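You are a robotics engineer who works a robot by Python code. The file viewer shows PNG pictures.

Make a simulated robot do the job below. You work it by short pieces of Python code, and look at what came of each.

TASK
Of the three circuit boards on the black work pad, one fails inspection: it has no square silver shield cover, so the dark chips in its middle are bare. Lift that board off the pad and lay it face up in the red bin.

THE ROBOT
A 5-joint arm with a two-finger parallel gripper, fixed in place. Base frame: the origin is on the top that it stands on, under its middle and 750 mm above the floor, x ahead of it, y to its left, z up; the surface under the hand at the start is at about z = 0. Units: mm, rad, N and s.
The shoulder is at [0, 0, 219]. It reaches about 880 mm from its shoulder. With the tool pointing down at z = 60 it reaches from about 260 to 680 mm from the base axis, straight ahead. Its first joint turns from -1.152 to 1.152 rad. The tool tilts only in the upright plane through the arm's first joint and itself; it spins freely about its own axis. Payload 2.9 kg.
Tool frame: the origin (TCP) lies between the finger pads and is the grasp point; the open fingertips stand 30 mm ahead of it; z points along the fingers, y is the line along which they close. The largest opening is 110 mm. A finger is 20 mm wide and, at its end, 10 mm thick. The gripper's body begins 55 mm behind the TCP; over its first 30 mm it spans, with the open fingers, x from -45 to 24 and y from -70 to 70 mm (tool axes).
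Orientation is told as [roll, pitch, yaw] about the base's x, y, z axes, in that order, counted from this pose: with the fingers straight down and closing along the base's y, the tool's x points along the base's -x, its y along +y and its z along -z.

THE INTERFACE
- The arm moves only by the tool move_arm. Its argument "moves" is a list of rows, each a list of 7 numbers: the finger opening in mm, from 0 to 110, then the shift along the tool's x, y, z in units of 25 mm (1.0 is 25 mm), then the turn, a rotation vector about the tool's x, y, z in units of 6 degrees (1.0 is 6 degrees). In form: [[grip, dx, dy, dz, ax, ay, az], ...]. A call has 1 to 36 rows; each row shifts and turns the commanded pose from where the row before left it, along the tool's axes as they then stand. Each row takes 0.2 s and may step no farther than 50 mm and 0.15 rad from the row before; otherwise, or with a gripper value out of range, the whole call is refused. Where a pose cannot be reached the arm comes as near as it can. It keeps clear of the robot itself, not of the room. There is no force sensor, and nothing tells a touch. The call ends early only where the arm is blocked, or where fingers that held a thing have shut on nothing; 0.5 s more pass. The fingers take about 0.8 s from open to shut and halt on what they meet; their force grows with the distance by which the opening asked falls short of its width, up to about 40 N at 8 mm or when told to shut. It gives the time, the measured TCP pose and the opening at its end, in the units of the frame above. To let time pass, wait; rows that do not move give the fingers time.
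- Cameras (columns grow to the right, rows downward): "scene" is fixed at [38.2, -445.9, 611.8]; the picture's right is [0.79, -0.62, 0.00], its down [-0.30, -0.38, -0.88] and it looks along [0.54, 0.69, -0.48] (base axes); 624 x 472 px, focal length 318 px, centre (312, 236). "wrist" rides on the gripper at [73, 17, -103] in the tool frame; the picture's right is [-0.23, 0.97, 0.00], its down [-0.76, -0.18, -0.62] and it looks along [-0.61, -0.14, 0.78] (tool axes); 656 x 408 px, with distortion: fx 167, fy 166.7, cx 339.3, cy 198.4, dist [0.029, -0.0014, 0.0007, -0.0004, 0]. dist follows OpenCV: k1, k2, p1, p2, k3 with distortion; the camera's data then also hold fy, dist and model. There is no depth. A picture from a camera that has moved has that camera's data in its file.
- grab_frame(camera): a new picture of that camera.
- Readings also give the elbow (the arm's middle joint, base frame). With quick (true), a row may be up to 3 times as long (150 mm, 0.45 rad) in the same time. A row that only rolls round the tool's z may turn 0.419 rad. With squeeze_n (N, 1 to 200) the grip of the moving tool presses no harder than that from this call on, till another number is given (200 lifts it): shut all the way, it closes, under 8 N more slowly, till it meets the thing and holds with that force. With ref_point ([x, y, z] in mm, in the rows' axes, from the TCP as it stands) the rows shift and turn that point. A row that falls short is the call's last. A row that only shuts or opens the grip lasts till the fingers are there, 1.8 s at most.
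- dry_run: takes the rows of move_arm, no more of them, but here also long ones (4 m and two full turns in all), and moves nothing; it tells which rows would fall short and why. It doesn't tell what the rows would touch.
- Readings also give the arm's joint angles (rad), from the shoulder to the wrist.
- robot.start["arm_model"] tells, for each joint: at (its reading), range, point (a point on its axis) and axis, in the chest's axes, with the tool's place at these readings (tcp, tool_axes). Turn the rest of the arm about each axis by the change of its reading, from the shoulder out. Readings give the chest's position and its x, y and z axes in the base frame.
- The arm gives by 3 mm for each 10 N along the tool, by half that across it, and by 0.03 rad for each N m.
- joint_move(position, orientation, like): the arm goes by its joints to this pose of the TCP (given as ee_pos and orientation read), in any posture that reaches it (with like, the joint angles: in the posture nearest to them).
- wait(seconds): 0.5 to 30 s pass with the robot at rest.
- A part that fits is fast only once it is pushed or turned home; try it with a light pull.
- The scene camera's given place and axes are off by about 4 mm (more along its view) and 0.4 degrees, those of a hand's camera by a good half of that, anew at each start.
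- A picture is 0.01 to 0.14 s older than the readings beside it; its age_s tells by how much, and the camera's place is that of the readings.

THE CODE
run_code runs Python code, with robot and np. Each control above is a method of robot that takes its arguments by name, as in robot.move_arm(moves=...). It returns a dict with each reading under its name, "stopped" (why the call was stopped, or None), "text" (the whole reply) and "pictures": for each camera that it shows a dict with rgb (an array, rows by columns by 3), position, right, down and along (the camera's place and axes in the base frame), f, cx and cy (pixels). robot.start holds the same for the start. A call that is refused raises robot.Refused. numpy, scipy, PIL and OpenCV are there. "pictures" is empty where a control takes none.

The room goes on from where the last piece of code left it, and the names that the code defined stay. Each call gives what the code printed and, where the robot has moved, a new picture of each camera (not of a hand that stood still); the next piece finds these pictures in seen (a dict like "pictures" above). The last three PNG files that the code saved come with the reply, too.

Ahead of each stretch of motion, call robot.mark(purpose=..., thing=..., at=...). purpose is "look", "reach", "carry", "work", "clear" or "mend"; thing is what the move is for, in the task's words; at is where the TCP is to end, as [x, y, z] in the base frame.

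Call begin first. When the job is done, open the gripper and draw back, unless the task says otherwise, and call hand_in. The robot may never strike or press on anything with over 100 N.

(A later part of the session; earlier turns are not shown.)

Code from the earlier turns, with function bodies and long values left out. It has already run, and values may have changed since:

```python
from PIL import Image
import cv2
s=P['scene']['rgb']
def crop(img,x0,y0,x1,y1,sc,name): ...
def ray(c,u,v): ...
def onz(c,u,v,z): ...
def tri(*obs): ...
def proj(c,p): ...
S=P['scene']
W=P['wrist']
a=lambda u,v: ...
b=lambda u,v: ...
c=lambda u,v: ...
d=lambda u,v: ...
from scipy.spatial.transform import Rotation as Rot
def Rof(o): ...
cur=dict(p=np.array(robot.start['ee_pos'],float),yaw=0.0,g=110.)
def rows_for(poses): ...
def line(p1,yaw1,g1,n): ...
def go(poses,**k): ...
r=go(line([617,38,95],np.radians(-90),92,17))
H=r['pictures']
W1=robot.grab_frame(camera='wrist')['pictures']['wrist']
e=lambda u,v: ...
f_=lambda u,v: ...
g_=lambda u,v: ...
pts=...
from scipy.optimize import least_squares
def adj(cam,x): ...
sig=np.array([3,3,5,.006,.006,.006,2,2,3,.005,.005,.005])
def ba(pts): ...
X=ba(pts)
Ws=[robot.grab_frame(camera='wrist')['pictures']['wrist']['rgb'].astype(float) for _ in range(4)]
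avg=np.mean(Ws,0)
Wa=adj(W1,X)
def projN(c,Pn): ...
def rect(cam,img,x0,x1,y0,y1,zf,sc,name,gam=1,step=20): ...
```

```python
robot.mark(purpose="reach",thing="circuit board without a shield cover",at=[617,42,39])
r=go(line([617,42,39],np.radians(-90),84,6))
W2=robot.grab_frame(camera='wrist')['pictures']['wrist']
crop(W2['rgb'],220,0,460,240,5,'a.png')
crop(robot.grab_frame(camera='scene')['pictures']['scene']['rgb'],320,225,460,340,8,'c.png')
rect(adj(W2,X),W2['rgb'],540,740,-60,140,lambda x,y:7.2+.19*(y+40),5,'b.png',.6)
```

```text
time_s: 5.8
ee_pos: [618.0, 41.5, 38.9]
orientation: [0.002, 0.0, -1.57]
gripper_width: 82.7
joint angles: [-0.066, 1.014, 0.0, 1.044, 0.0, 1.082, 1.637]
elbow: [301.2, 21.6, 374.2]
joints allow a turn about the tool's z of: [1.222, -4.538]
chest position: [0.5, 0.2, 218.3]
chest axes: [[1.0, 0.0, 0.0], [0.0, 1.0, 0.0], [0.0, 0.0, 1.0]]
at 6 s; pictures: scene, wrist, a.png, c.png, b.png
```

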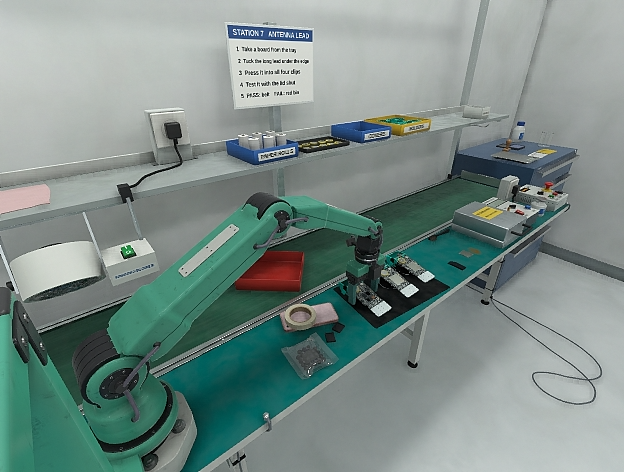

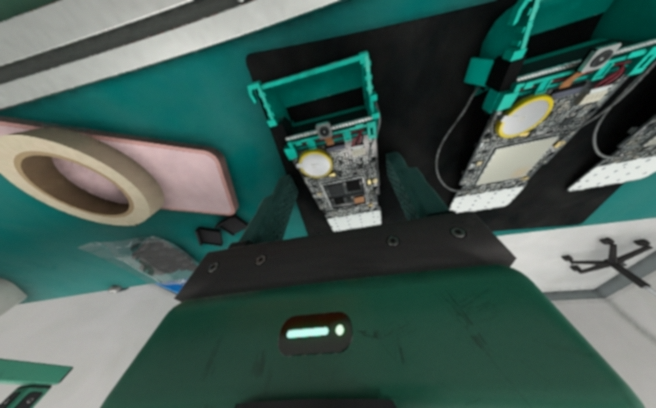

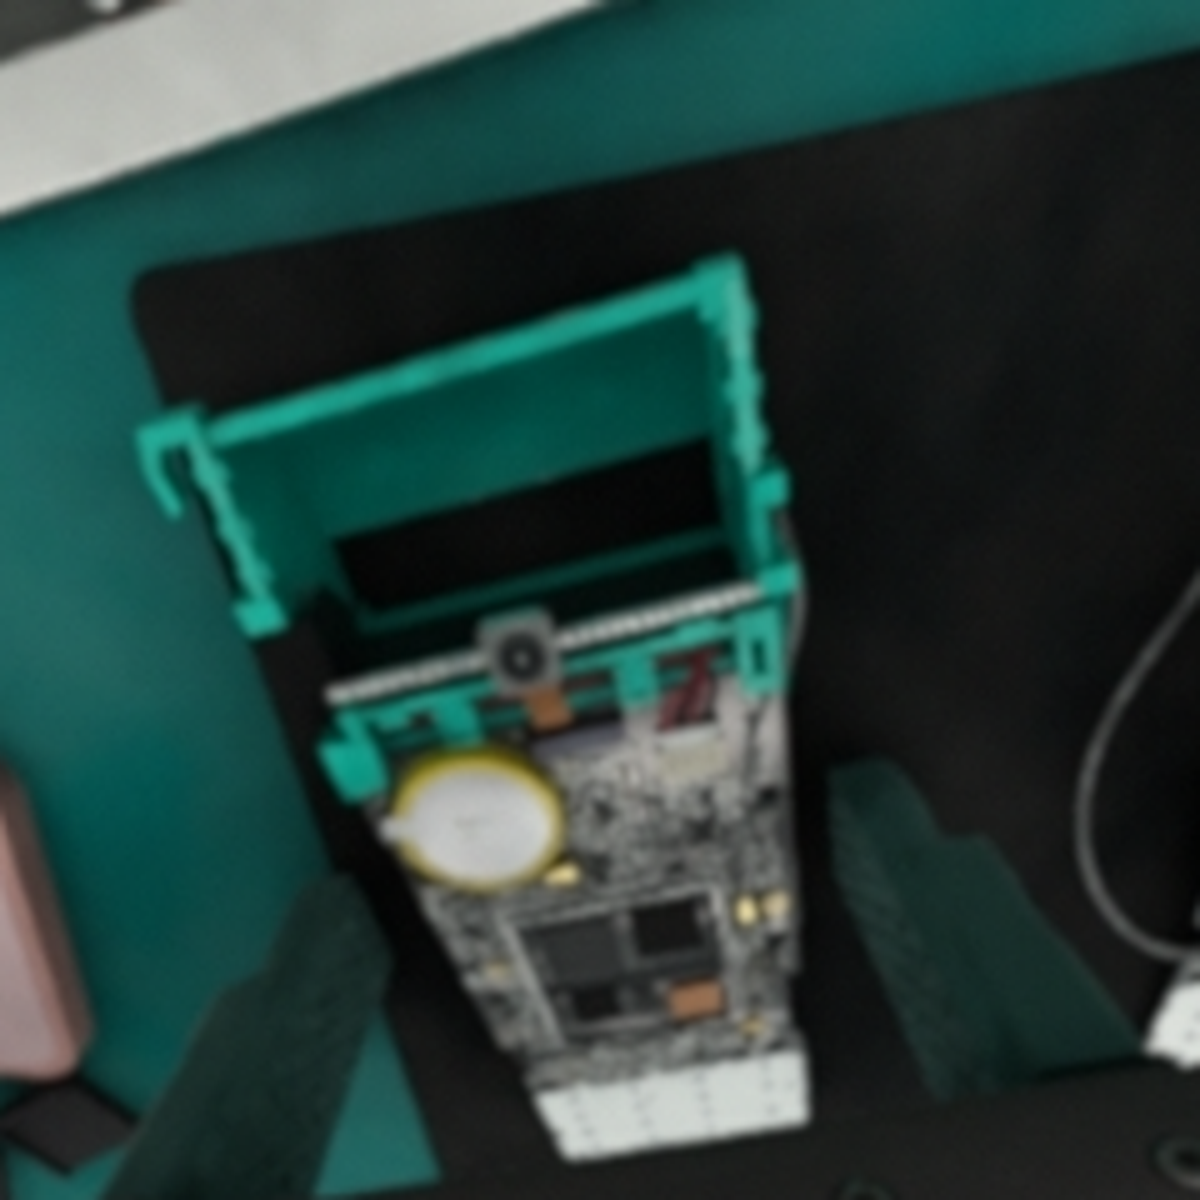

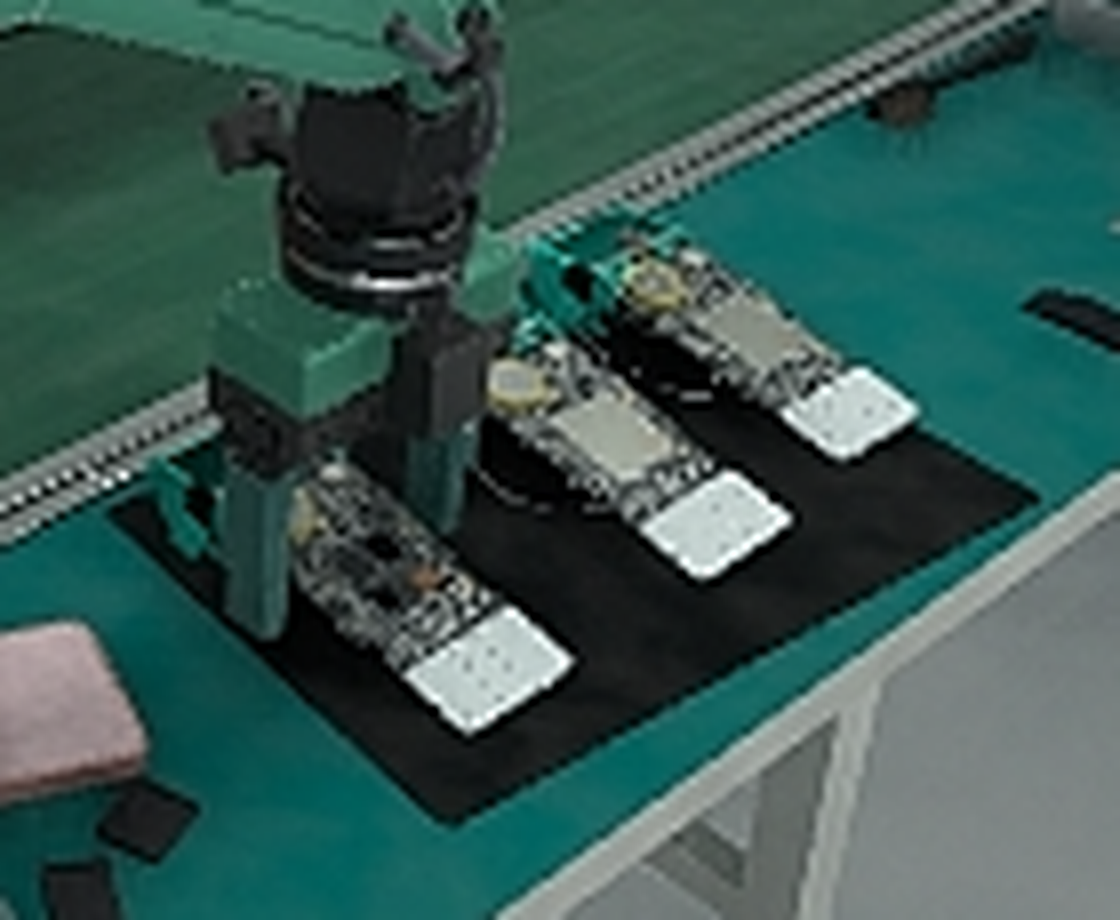

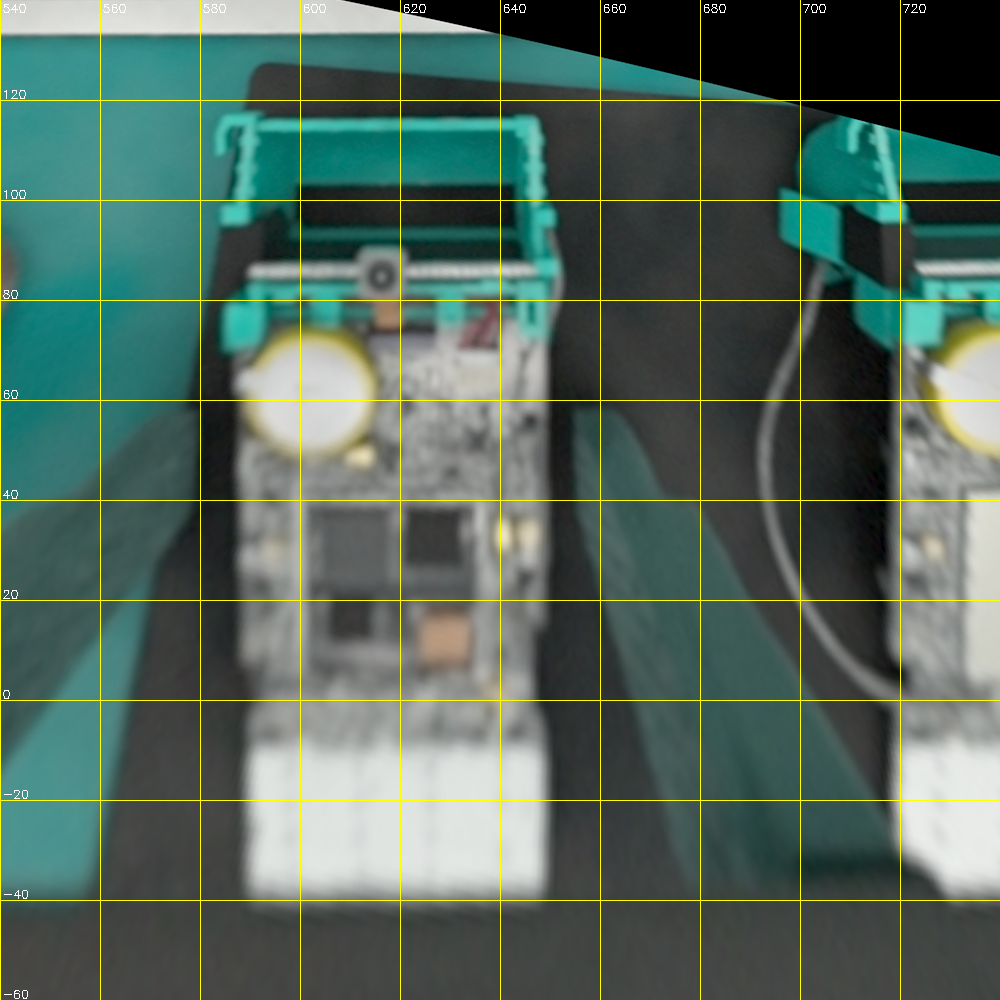

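```python
r=go([(cur['p'],cur['yaw'],0)],squeeze_n=20)
W3=robot.grab_frame(camera='wrist')['pictures']['wrist']
crop(W3['rgb'],220,0,460,240,5,'a.png')
Sa=adj(S,X)
cs=np.array([onz(Sa,*b(*p)[1:],41) for p in [(115,383),(212,166),(672,175),(640,403)]]);print(cs.round(1),cs.mean(0))
for i in range(4):
    v=cs[(i+1)%4]-cs[i];print(np.linalg.norm(v),np.degrees(np.arctan2(v[1],v[0])))
rect(adj(W,X),W['rgb'],320,640,160,480,lambda x,y:41+0*x,3,'b.png',.8)
rect(Sa,S['rgb'],320,640,160,480,lambda x,y:41+0*x,3,'c.png',.8)
```

```text
time_s: 7.4
ee_pos: [618.1, 41.4, 39.1]
orientation: [0.002, 0.0, -1.57]
gripper_width: 59.3
joint angles: [-0.066, 1.014, 0.0, 1.044, 0.0, 1.082, 1.637]
elbow: [301.2, 21.6, 374.2]
joints allow a turn about the tool's z of: [1.222, -4.538]
chest position: [0.5, 0.2, 218.3]
chest axes: [[1.0, 0.0, 0.0], [0.0, 1.0, 0.0], [0.0, 0.0, 1.0]]
[[341.8 325.   41. ]
 [447.6 446.9  41. ]
 [601.5 316.2  41. ]
 [492.1 190.5  41. ]] [470.74369706 319.66765261  41.        ]
161.39893263776244 49.054762563873126
201.92186573272346 -40.32782698104039
166.65508368667219 -131.0381752357392
201.6633393990638 138.1796242560111
at 7 s; pictures: scene, wrist, a.png, b.png, c.png
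```

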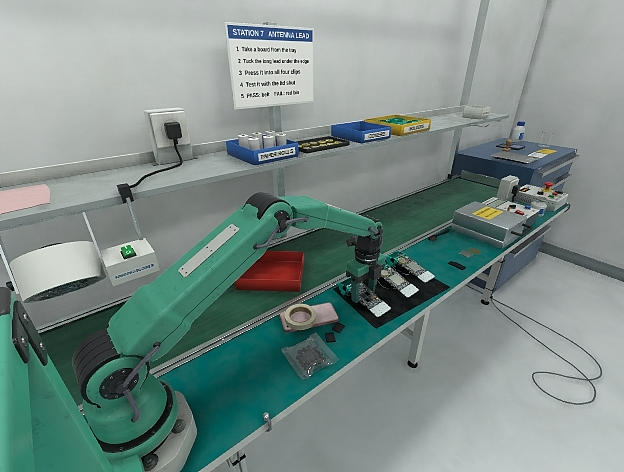

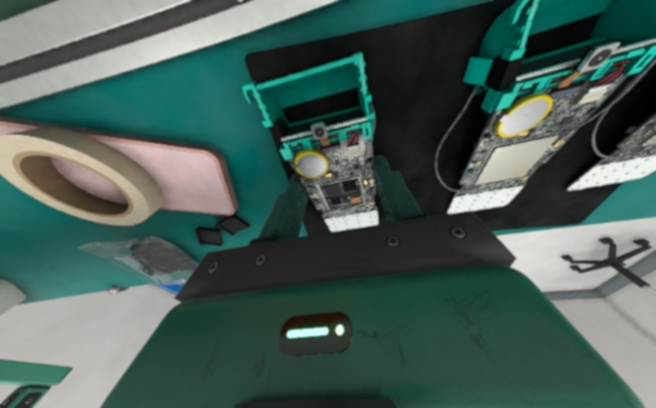

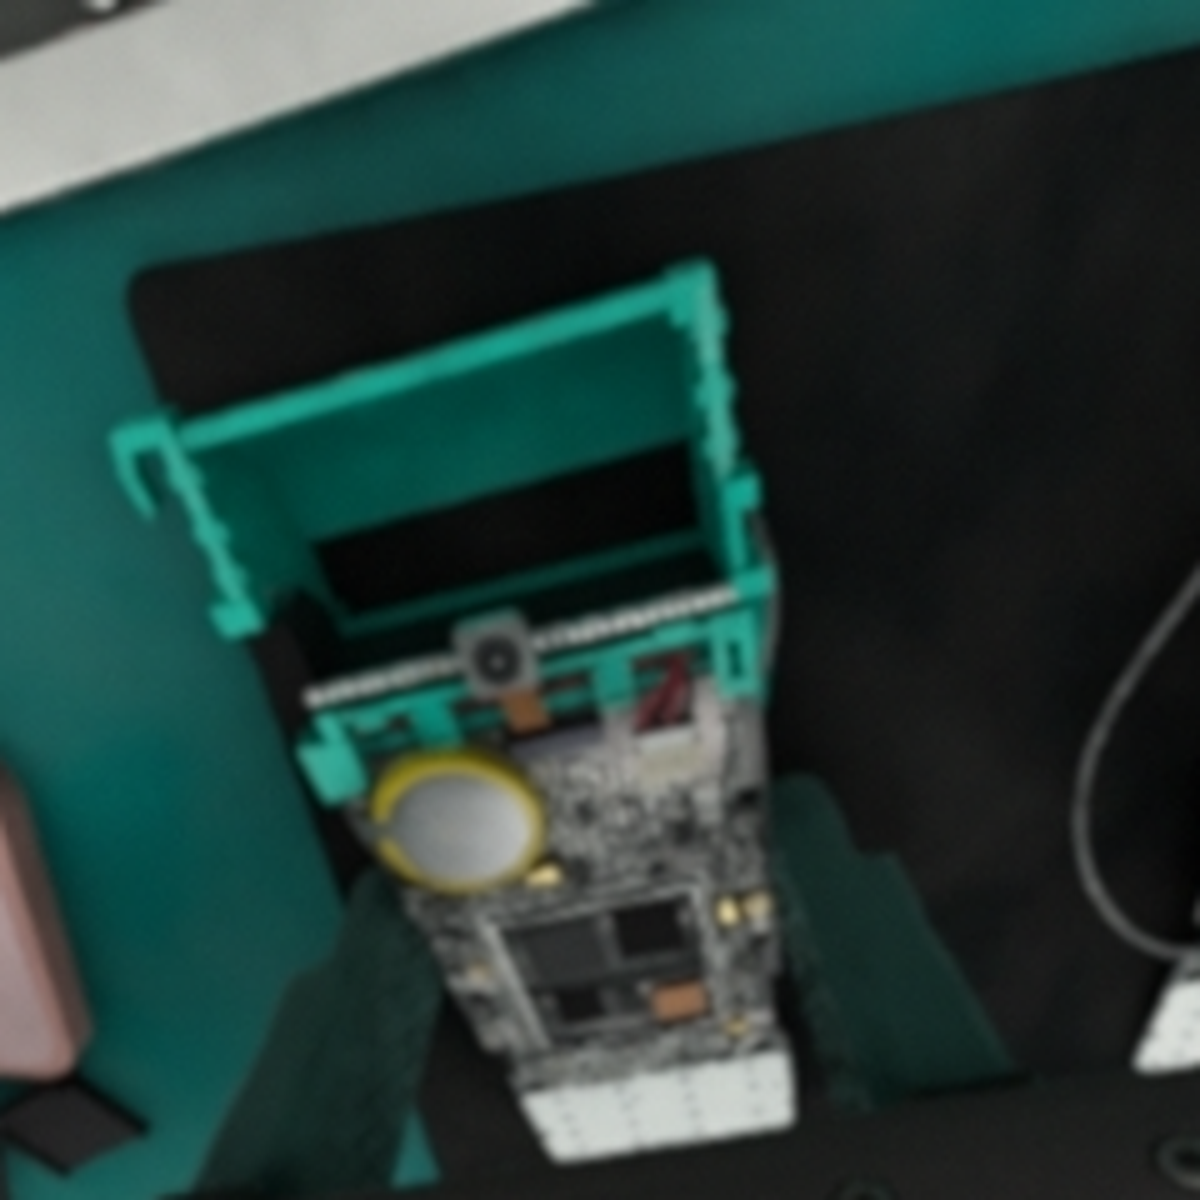

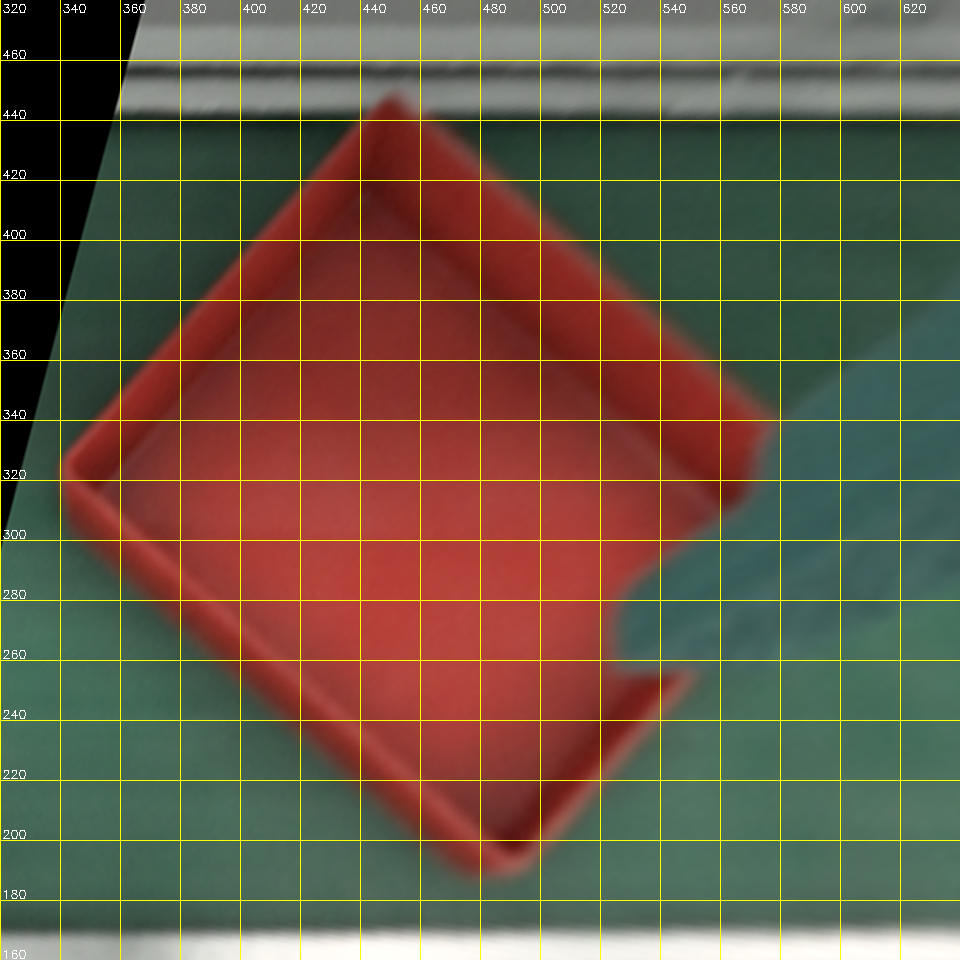

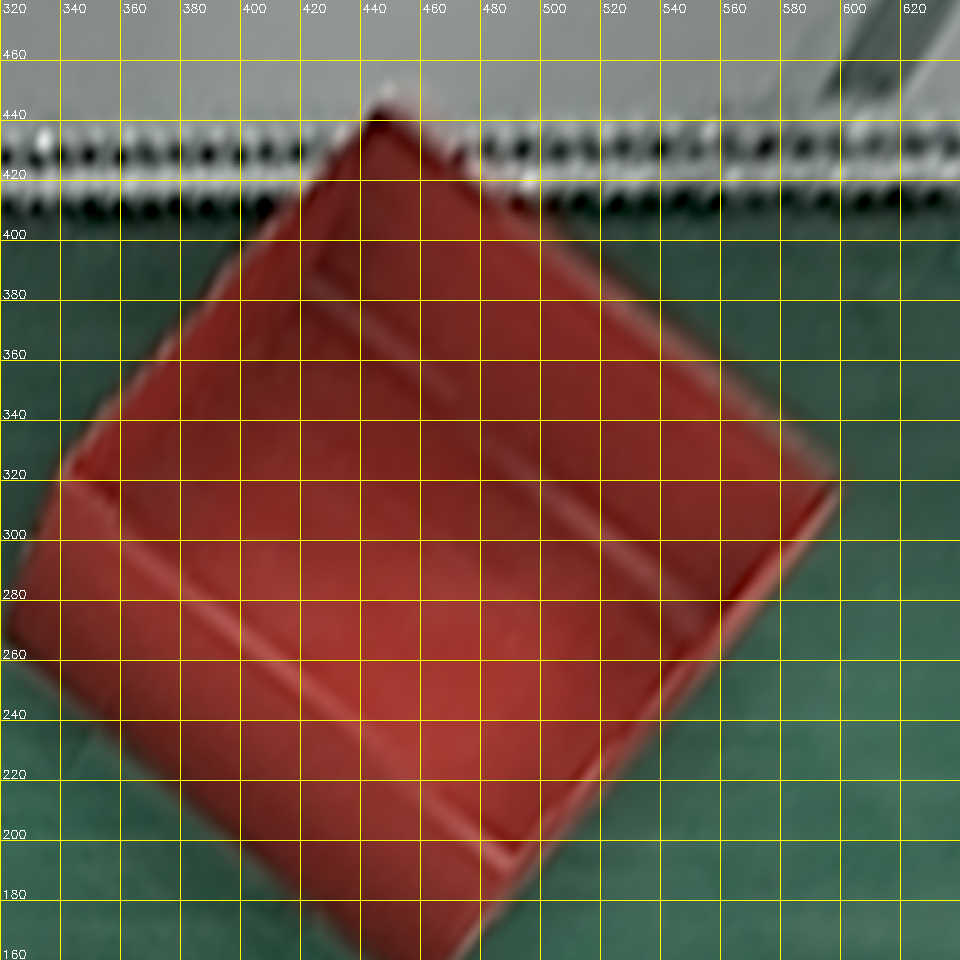

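```python
def ony(c,u,v,y):
    o,dd=ray(c,u,v); return (o+dd*(y-o[1])/dd[1]).round(0)
W0=adj(W,X)
print('post foot',onz(Sa,283,237,0),onz(W0,507,163,0))
# post: intersection of the two upright planes
o1,d1=ray(Sa,282,220);o2,d2=ray(W0,600,215)
t=np.linalg.solve(np.array([d1[:2],-d2[:2]]).T,(o2-o1)[:2]);print(o1+d1*t[0],o2+d2*t[1])
for y in (380,420,460,500,540,580):
    print(y,'back',ony(Sa,200,156,y),'front',ony(Sa,200,182,y),ony(Sa,330,153,y),'post',ony(Sa,277,115,y))
sc=robot.grab_frame(camera='scene')['pictures']['scene']['rgb']
crop(sc,120,90,400,300,5,'a.png')
```

```text
post foot [643.99793295 511.85404281   0.        ] [640.86374575 519.962303     0.        ]
[677.18504289 565.65445269  46.12507064] [677.18504289 565.65445269 159.48448763]
380 back [319. 380. 405.] front [307. 380. 337.] [768. 380. 345.] post [560. 380. 486.]
420 back [333. 420. 395.] front [321. 420. 324.] [804. 420. 332.] post [586. 420. 480.]
460 back [346. 460. 385.] front [334. 460. 311.] [839. 460. 319.] post [611. 460. 473.]
500 back [360. 500. 375.] front [347. 500. 297.] [874. 500. 306.] post [636. 500. 467.]
540 back [374. 540. 365.] front [360. 540. 284.] [910. 540. 293.] post [662. 540. 461.]
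580 back [387. 580. 355.] front [373. 580. 270.] [945. 580. 280.] post [687. 580. 455.]
at 7 s; pictures: a.png
```

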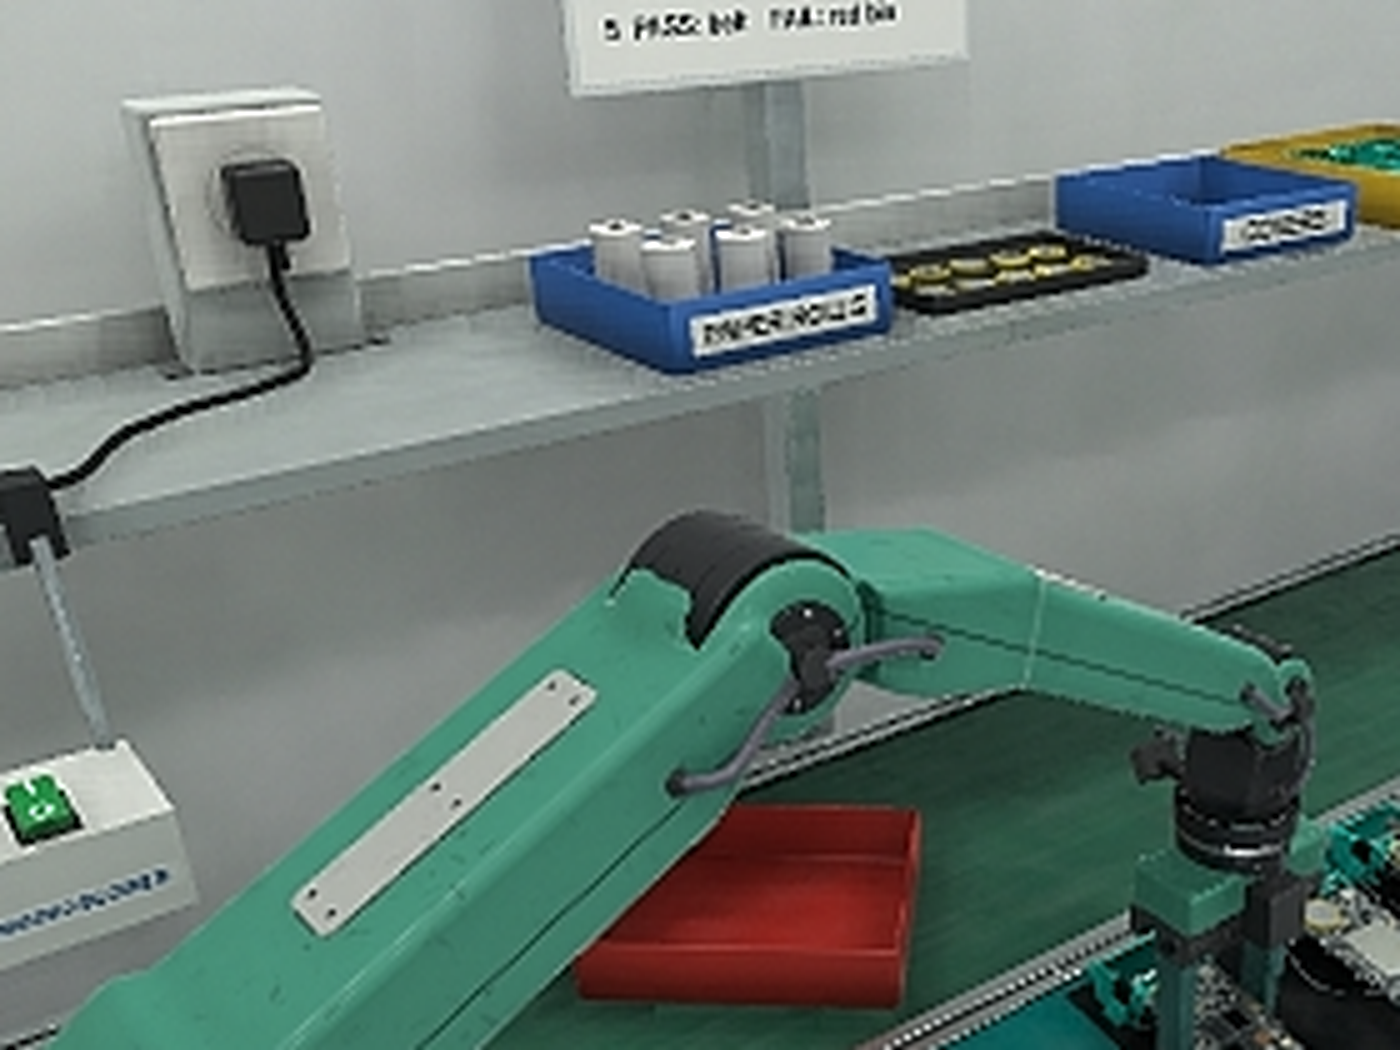

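```python
im=W['rgb'].astype(float)
crop(np.clip((im-60)*1.8,0,255).astype('u1'),456,100,656,408,4,'a.png')
for p in [(656,364),(620,372),(656,408),(656,300),(640,400)]:
    print(p,ray(W0,*p)[1].round(3))
scs=np.mean([robot.grab_frame(camera='scene')['pictures']['scene']['rgb'].astype(float) for _ in range(4)],0).astype('u1')
crop(scs,400,60,600,220,6,'b.png')
crop(scs,0,150,200,350,6,'c.png')
```

```text
(656, 364) [ 0.769  0.632 -0.098]
(620, 372) [ 0.812  0.577 -0.088]
(656, 408) [ 0.813  0.582 -0.031]
(656, 300) [ 0.684  0.7   -0.206]
(640, 400) [ 0.82   0.57  -0.043]
at 7 s; pictures: a.png, b.png, c.png
```

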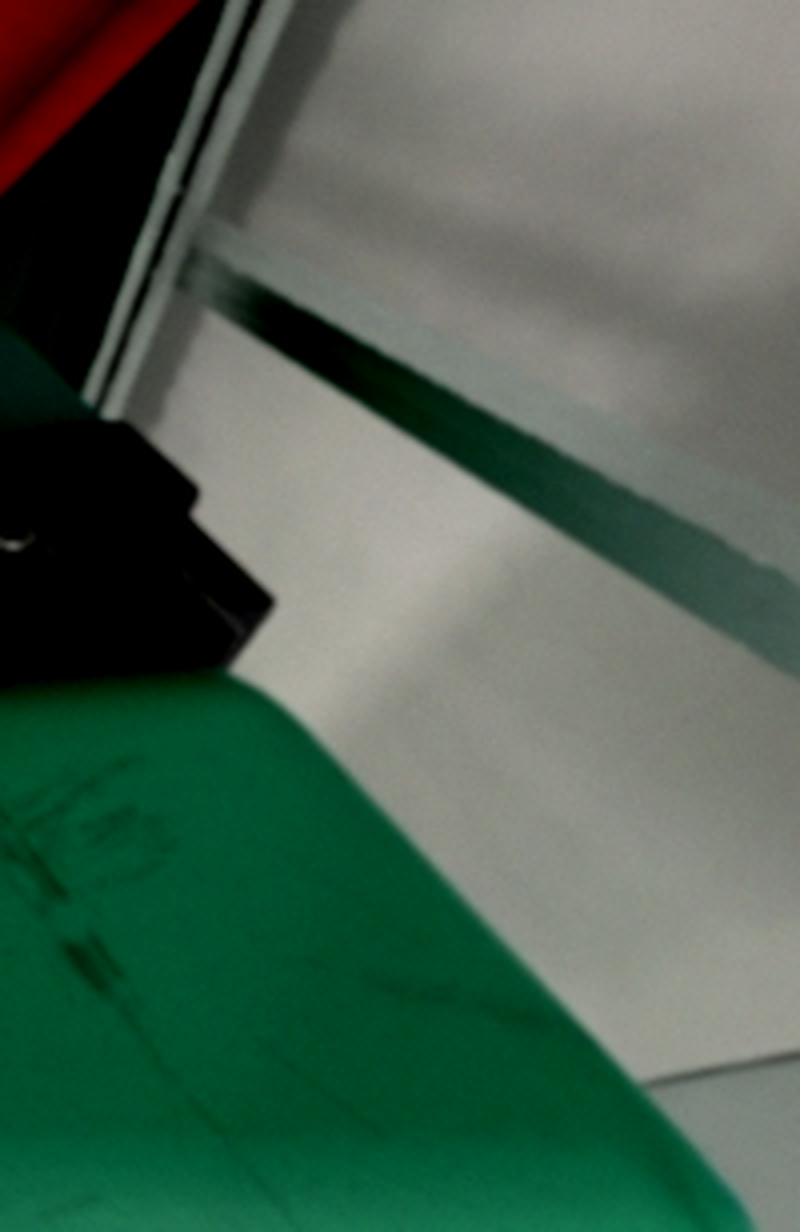

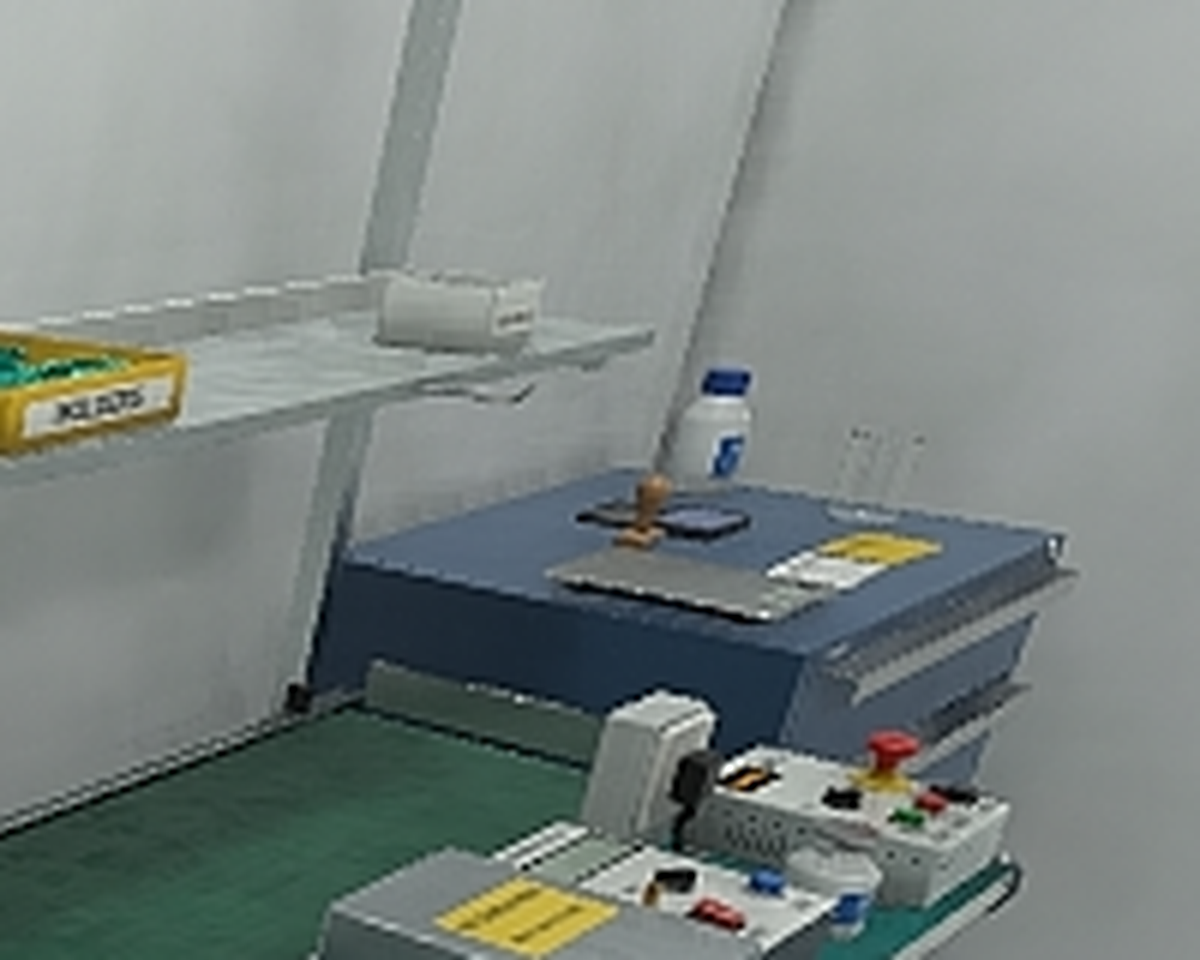

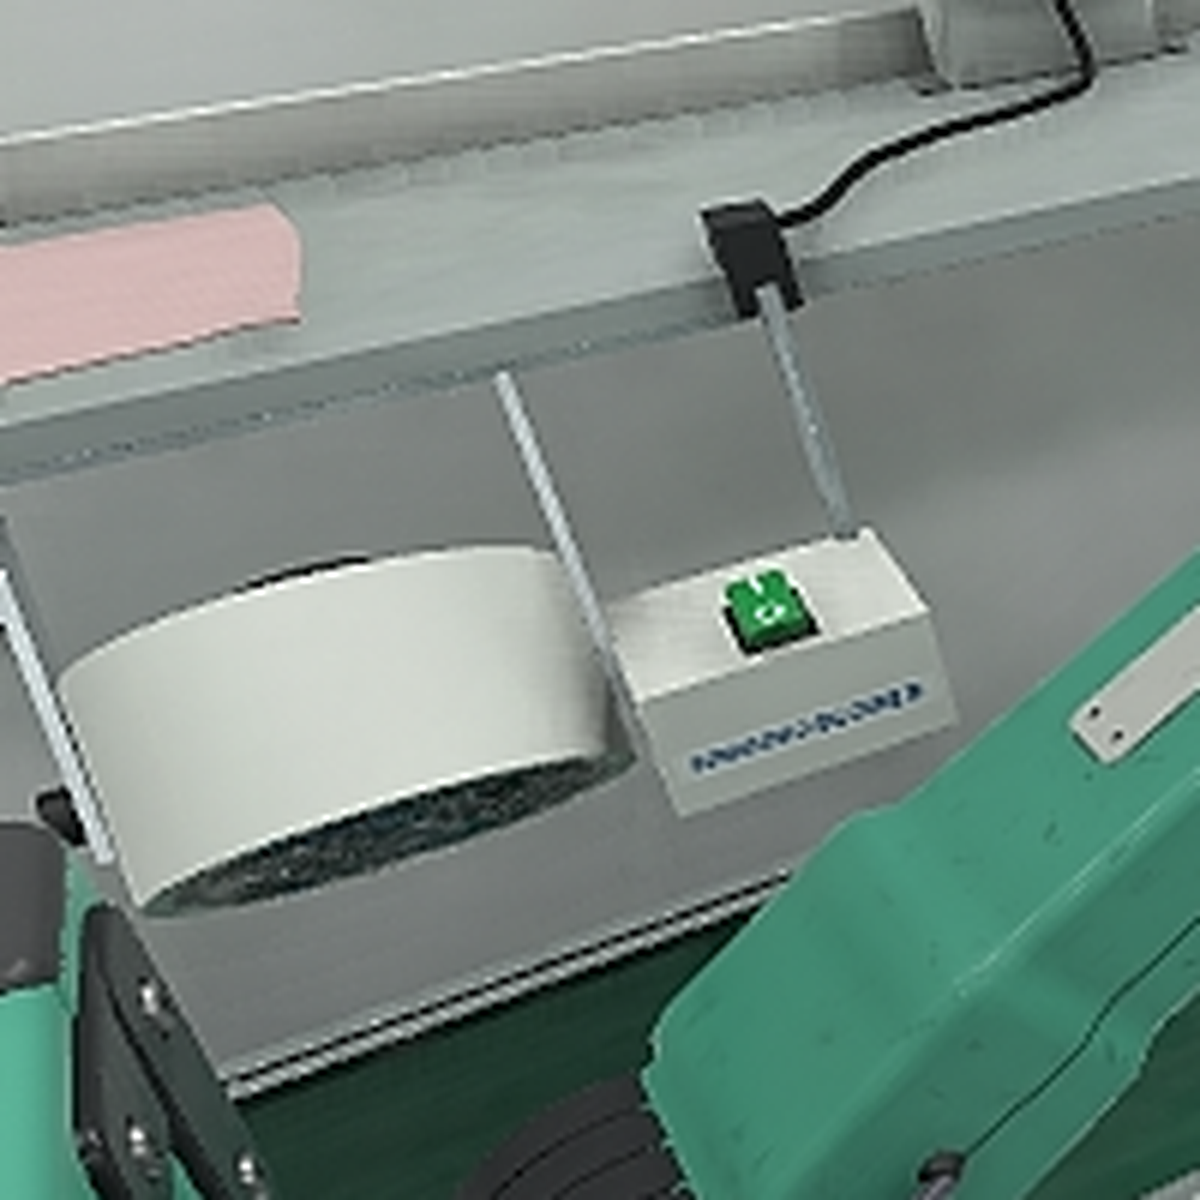

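```python
gs=scs.astype(float).mean(2)
for u in (20,60,100,150,200,215):
    v0=int(222-u*0.21)
    print(u,v0-38,gs[v0-38:v0+16,u-1:u+2].mean(1).round(0).astype(int).tolist())
crop(scs,140,135,260,205,10,'a.png')
# side view of the arm in its own plane, start pose
def side(cam,img,az,off,name,r0=0,r1=520,z0=240,z1=660,sc=2.5):
    rs,zs=np.meshgrid(np.arange(r0,r1,1/sc),np.arange(z1,z0,-1/sc))
    Pn=np.stack([rs*np.cos(az)-off*np.sin(az),rs*np.sin(az)+off*np.cos(az),zs],-1)
    u,v=projN(cam,Pn);o=cv2.remap(img,u,v,cv2.INTER_CUBIC)
    for x in range(r0,r1,40):
        cv2.line(o,(int((x-r0)*sc),0),(int((x-r0)*sc),o.shape[0]),(255,255,0),1);cv2.putText(o,str(x),(int((x-r0)*sc)+2,12),0,.45,(255,0,0))
    for y in range(z0,z1,40):
        cv2.line(o,(0,int((z1-y)*sc)),(o.shape[1],int((z1-y)*sc)),(255,255,0),1);cv2.putText(o,str(y),(2,int((z1-y)*sc)-2),0,.45,(255,0,0))
    Image.fromarray(o).save(name)
side(Sa,S['rgb'],.313,0,'b.png')
side(Sa,scs,.066,0,'c.png',200,720,80,500)
```

```text
20 179 [136, 135, 128, 130, 128, 114, 145, 150, 154, 187, 184, 189, 193, 195, 193, 191, 192, 192, 193, 194, 191, 192, 193, 191, 194, 192, 192, 195, 193, 207, 119, 169, 164, 165, 164, 164, 171, 160, 113, 122, 122, 122, 122, 122, 126, 94, 121, 122, 138, 133, 134, 133, 132, 132]
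60 171 [140, 139, 134, 126, 123, 120, 105, 133, 144, 142, 149, 149, 163, 168, 169, 165, 165, 166, 167, 164, 164, 166, 167, 166, 168, 168, 168, 168, 166, 166, 166, 168, 169, 172, 169, 170, 176, 143, 120, 124, 125, 125, 125, 124, 112, 136, 131, 132, 131, 131, 130, 131, 131, 131]
100 163 [146, 142, 140, 135, 131, 128, 123, 118, 129, 156, 148, 150, 147, 153, 163, 168, 168, 163, 162, 162, 164, 166, 166, 171, 169, 169, 170, 168, 170, 172, 173, 173, 172, 173, 173, 170, 179, 124, 123, 126, 125, 126, 127, 122, 116, 116, 128, 127, 126, 126, 126, 126, 127, 127]
150 152 [79, 89, 92, 88, 89, 91, 85, 87, 82, 77, 67, 119, 120, 131, 138, 138, 151, 159, 160, 166, 173, 49, 11, 55, 154, 149, 147, 147, 152, 163, 163, 166, 166, 167, 167, 167, 173, 165, 119, 126, 125, 125, 124, 122, 108, 118, 117, 117, 117, 117, 116, 117, 117, 116]
200 142 [157, 170, 171, 126, 128, 127, 122, 123, 121, 117, 114, 108, 94, 132, 136, 142, 141, 141, 149, 158, 163, 166, 163, 165, 164, 168, 168, 170, 167, 167, 167, 166, 168, 170, 171, 170, 180, 135, 120, 128, 126, 125, 124, 115, 119, 119, 118, 118, 118, 117, 117, 116, 117, 117]
215 138 [158, 157, 152, 188, 153, 133, 140, 137, 136, 130, 126, 118, 121, 114, 118, 141, 136, 135, 143, 159, 159, 165, 157, 158, 169, 170, 165, 168, 171, 167, 166, 165, 167, 168, 169, 168, 170, 184, 123, 119, 123, 122, 125, 119, 108, 110, 110, 110, 111, 111, 111, 112, 112, 111]
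at 7 s; pictures: a.png, b.png, c.png
```

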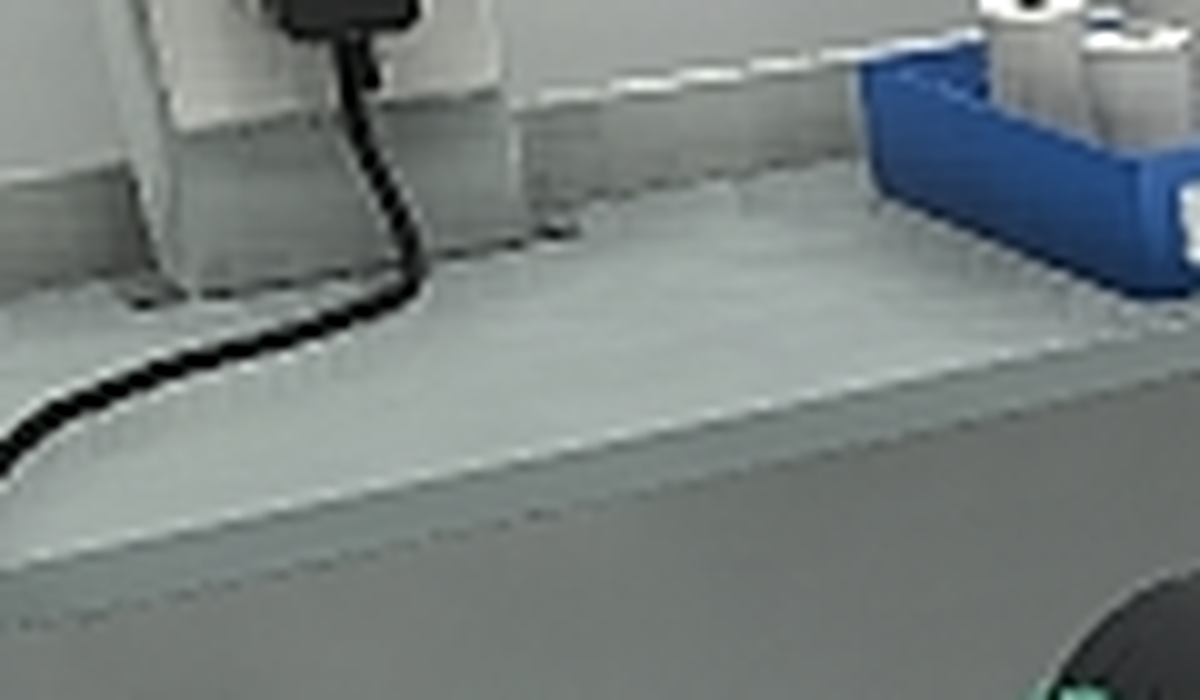

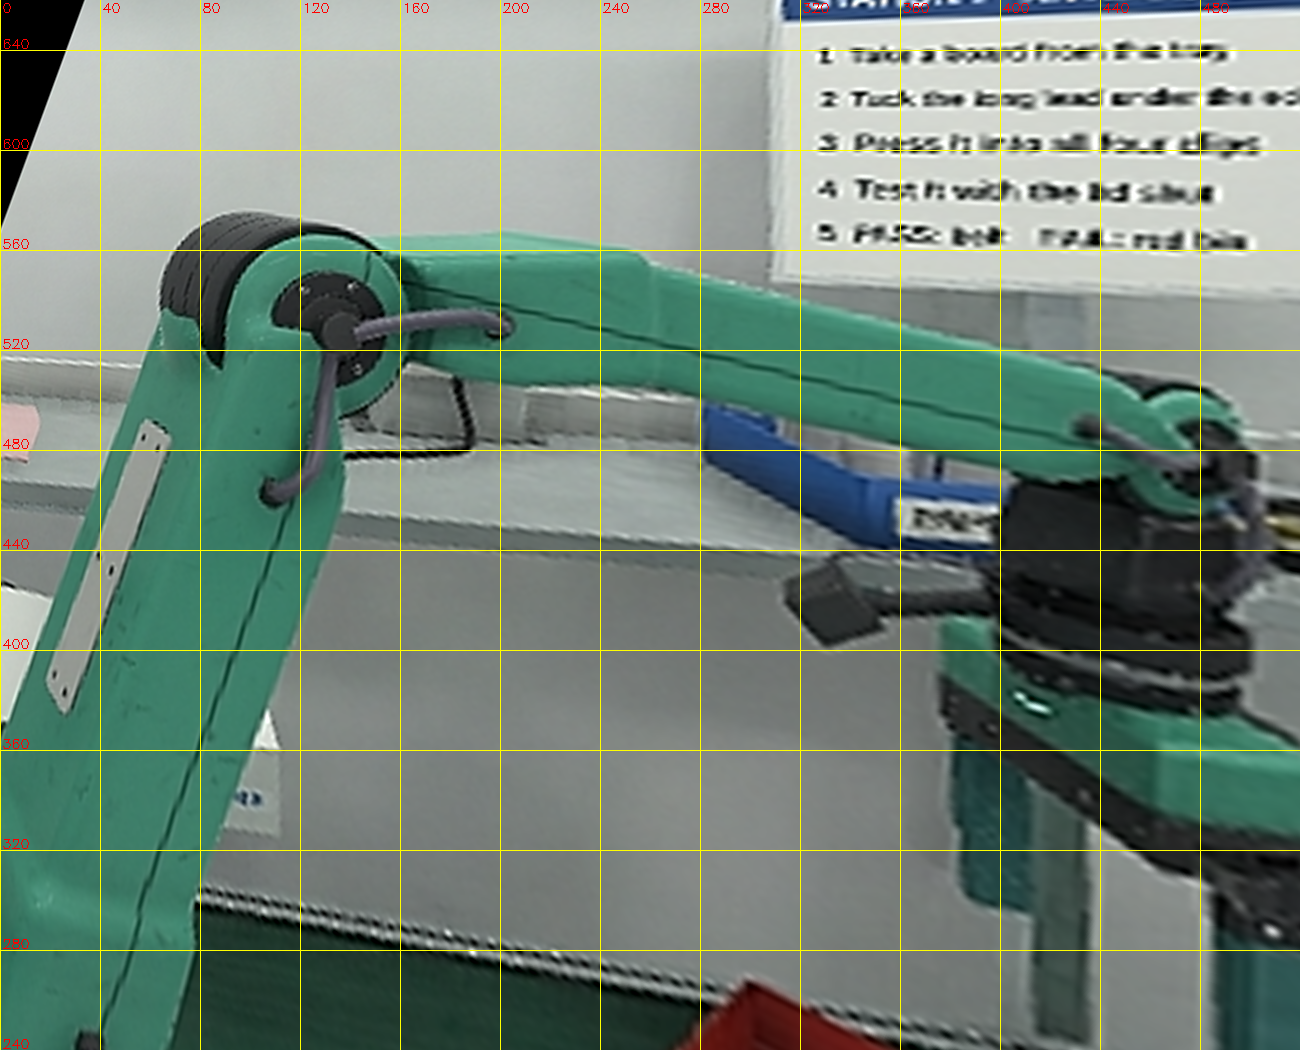

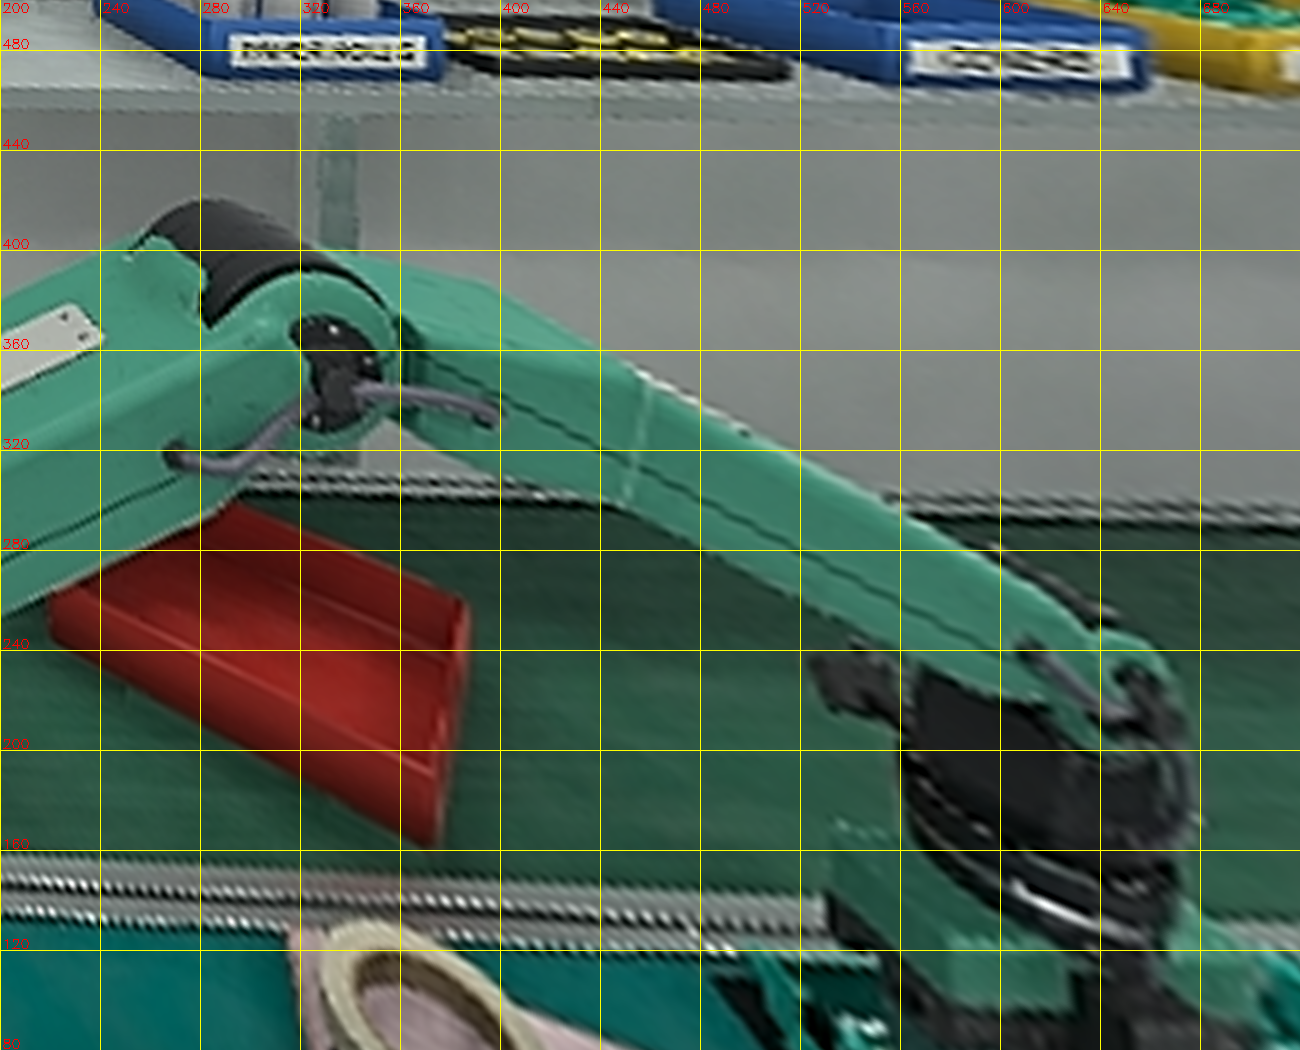

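```python
def slope(cam,ps):
    return np.array([ (lambda dd:dd[2]/dd[1])(ray(cam,*p)[1]) for p in ps])
back=[(20,184.3),(60,177.2),(100,170.6),(215,152.3)]
top=[(20,216.4),(60,207.9),(100,199.6),(150,189.4),(200,178.7),(215,175.5)]
bot=[(20,224),(60,215),(100,207),(150,196),(200,185),(215,181.7)]
for cam in (S,Sa):
    sb,st,so=[slope(cam,p) for p in (back,top,bot)];print(sb.round(4),st.round(4),so.round(4),cam['position'])
    o=cam['position']
    sw=slope(W0,[(456+650/4-.5,100+1085/4-.5),(456+796/4-.5,100+1055/4-.5)]);ow=W0['position']
    y=(ow[2]-sw.mean()*ow[1]-o[2]+so.mean()*o[1])/(so.mean()-sw.mean());print('tri',sw,ow,y,o[2]+so.mean()*(y-o[1]))
    for yb in (480,505,530,560):
        z=o[2]+sb.mean()*(yb-o[1]);yf=o[1]+(z-o[2])/st.mean();print(yb,'top',z.round(),'front',yf.round(),'bottom',(o[2]+so.mean()*(yf-o[1])).round())
L1=np.hypot(110.8,322.8);L2=np.hypot(448-110.8,270.1-322.8)
def arm(p,lean=0):
    az=np.arctan2(p[1],p[0]);w=np.array([np.hypot(p[0],p[1])-201*np.sin(lean),p[2]+201*np.cos(lean)-218.6])
    D=np.linalg.norm(w);a1=np.arctan2(w[1],w[0])+np.arccos((L1**2+D*D-L2**2)/(2*L1*D))
    el=L1*np.array([np.cos(a1),np.sin(a1)]);u=(w-el)/L2;n=np.array([-u[1],u[0]])
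    k=el+u*110.8+n*19.6
    return az,el+[0,218.6],k+[0,218.6],w+[0,218.6]
def clear(p,yf,zb,hw=28,ht=26,lean=0):
    az,el,k,w=arm(p,lean);best=1e9
    for t in np.linspace(0,1,60):
        q=k+(w-k)*t
        rf=(yf-hw*np.cos(az))/np.sin(az)
        dr=rf-q[0];dz=zb-q[1]
        dd=np.hypot(max(dr,0),max(dz,0))-ht
        best=min(best,dd)
    return round(best)
for xy in [(468,322),(455,300),(455,290)]:
    for z in (39,85,100,115):
        print(xy,z,[clear([*xy,z],yf,zb) for yf,zb in [(240,378),(280,372),(300,360),(330,350)]])
```

```text
[-0.2567 -0.2552 -0.2549 -0.2559] [-0.3335 -0.3327 -0.3325 -0.3326 -0.3311 -0.3306] [-0.3524 -0.3513 -0.353  -0.3524 -0.3516 -0.3513] [  38.2 -445.9  611.8]
tri [-0.15758572 -0.15817763] [353.52363051 155.65661813 390.77606845] 203.44236253438632 383.23157511305874
480 top 375.0 front 267.0 bottom 361.0
505 top 369.0 front 286.0 bottom 354.0
530 top 362.0 front 305.0 bottom 347.0
560 top 355.0 front 328.0 bottom 339.0
[-0.2523 -0.2505 -0.2499 -0.2496] [-0.329  -0.3279 -0.3273 -0.3269 -0.3249 -0.3242] [-0.3478 -0.3465 -0.3478 -0.3467 -0.3454 -0.3449] [  36.96243084 -447.95986174  615.22329994]
tri [-0.15758572 -0.15817763] [353.52363051 155.65661813 390.77606845] 236.7309635405179 377.97591505133227
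480 top 383.0 front 264.0 bottom 369.0
505 top 376.0 front 283.0 bottom 362.0
530 top 370.0 front 302.0 bottom 355.0
560 top 363.0 front 325.0 bottom 347.0
(468, 322) 39 [-25, 12, 24, 47]
(468, 322) 85 [-26, -12, -4, 15]
(468, 322) 100 [-26, -20, -14, 4]
(468, 322) 115 [-26, -26, -24, -8]
(455, 300) 39 [-16, 26, 39, 66]
(455, 300) 85 [-26, 1, 11, 34]
(455, 300) 100 [-26, -8, 1, 22]
(455, 300) 115 [-26, -18, -10, 9]
(455, 290) 39 [-9, 34, 49, 78]
(455, 290) 85 [-26, 9, 20, 44]
(455, 290) 100 [-26, -1, 10, 32]
(455, 290) 115 [-26, -10, -1, 20]
at 7 s; pictures: none, as the robot has not moved
```

```python
from scipy.ndimage import map_coordinates, gaussian_filter1d
def strip(cam,img,x0,x1,z,y0,y1,name=None,n=1200):
    xs,ys=np.meshgrid(np.linspace(x0,x1,n),np.arange(y1,y0,-.5))
    u,v=projN(cam,np.stack([xs,ys,z+0*xs],-1));return cv2.remap(img,u,v,cv2.INTER_CUBIC)
def multi(items,name,sc=12,h=16):
    ims=[]
    for img,u,v in items:
        im=np.array(Image.fromarray(img[v-h:v+h,u-h:u+h]).resize((2*h*sc,2*h*sc),Image.BICUBIC))
        im=(255*(im/255)**.6).astype('u1');ims.append(im)
    while len(ims)%3: ims.append(ims[0]*0)
    Image.fromarray(np.vstack([np.hstack(ims[i:i+3]) for i in range(0,len(ims),3)])).save(name)
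items=[(s,135,135),(s,295,135),(s,128,376),(scs,275,211),(scs,379,213),(s,303,232),(s,275,214),(scs,354,298),(s,303,207)]
multi(items,'a.png')
im=W['rgb'].astype(float)
crop(np.clip((im-90)*3,0,255).astype('u1'),596,348,656,408,14,'b.png')
print(W['rgb'][355:408,650:656].mean((1,2)).round())
```

```text
[143. 143. 144. 143. 143. 144. 143. 132. 114. 104. 111. 121. 126. 128.
 128. 129. 129. 129. 129. 129. 129. 130. 130. 130. 130. 130. 130. 130.
 130. 130. 131. 131. 132. 131. 131. 131. 131. 132. 132. 132. 132. 132.
 132. 132. 132. 133. 133. 133. 133. 133. 133. 133. 133.]
at 7 s; pictures: a.png, b.png
```

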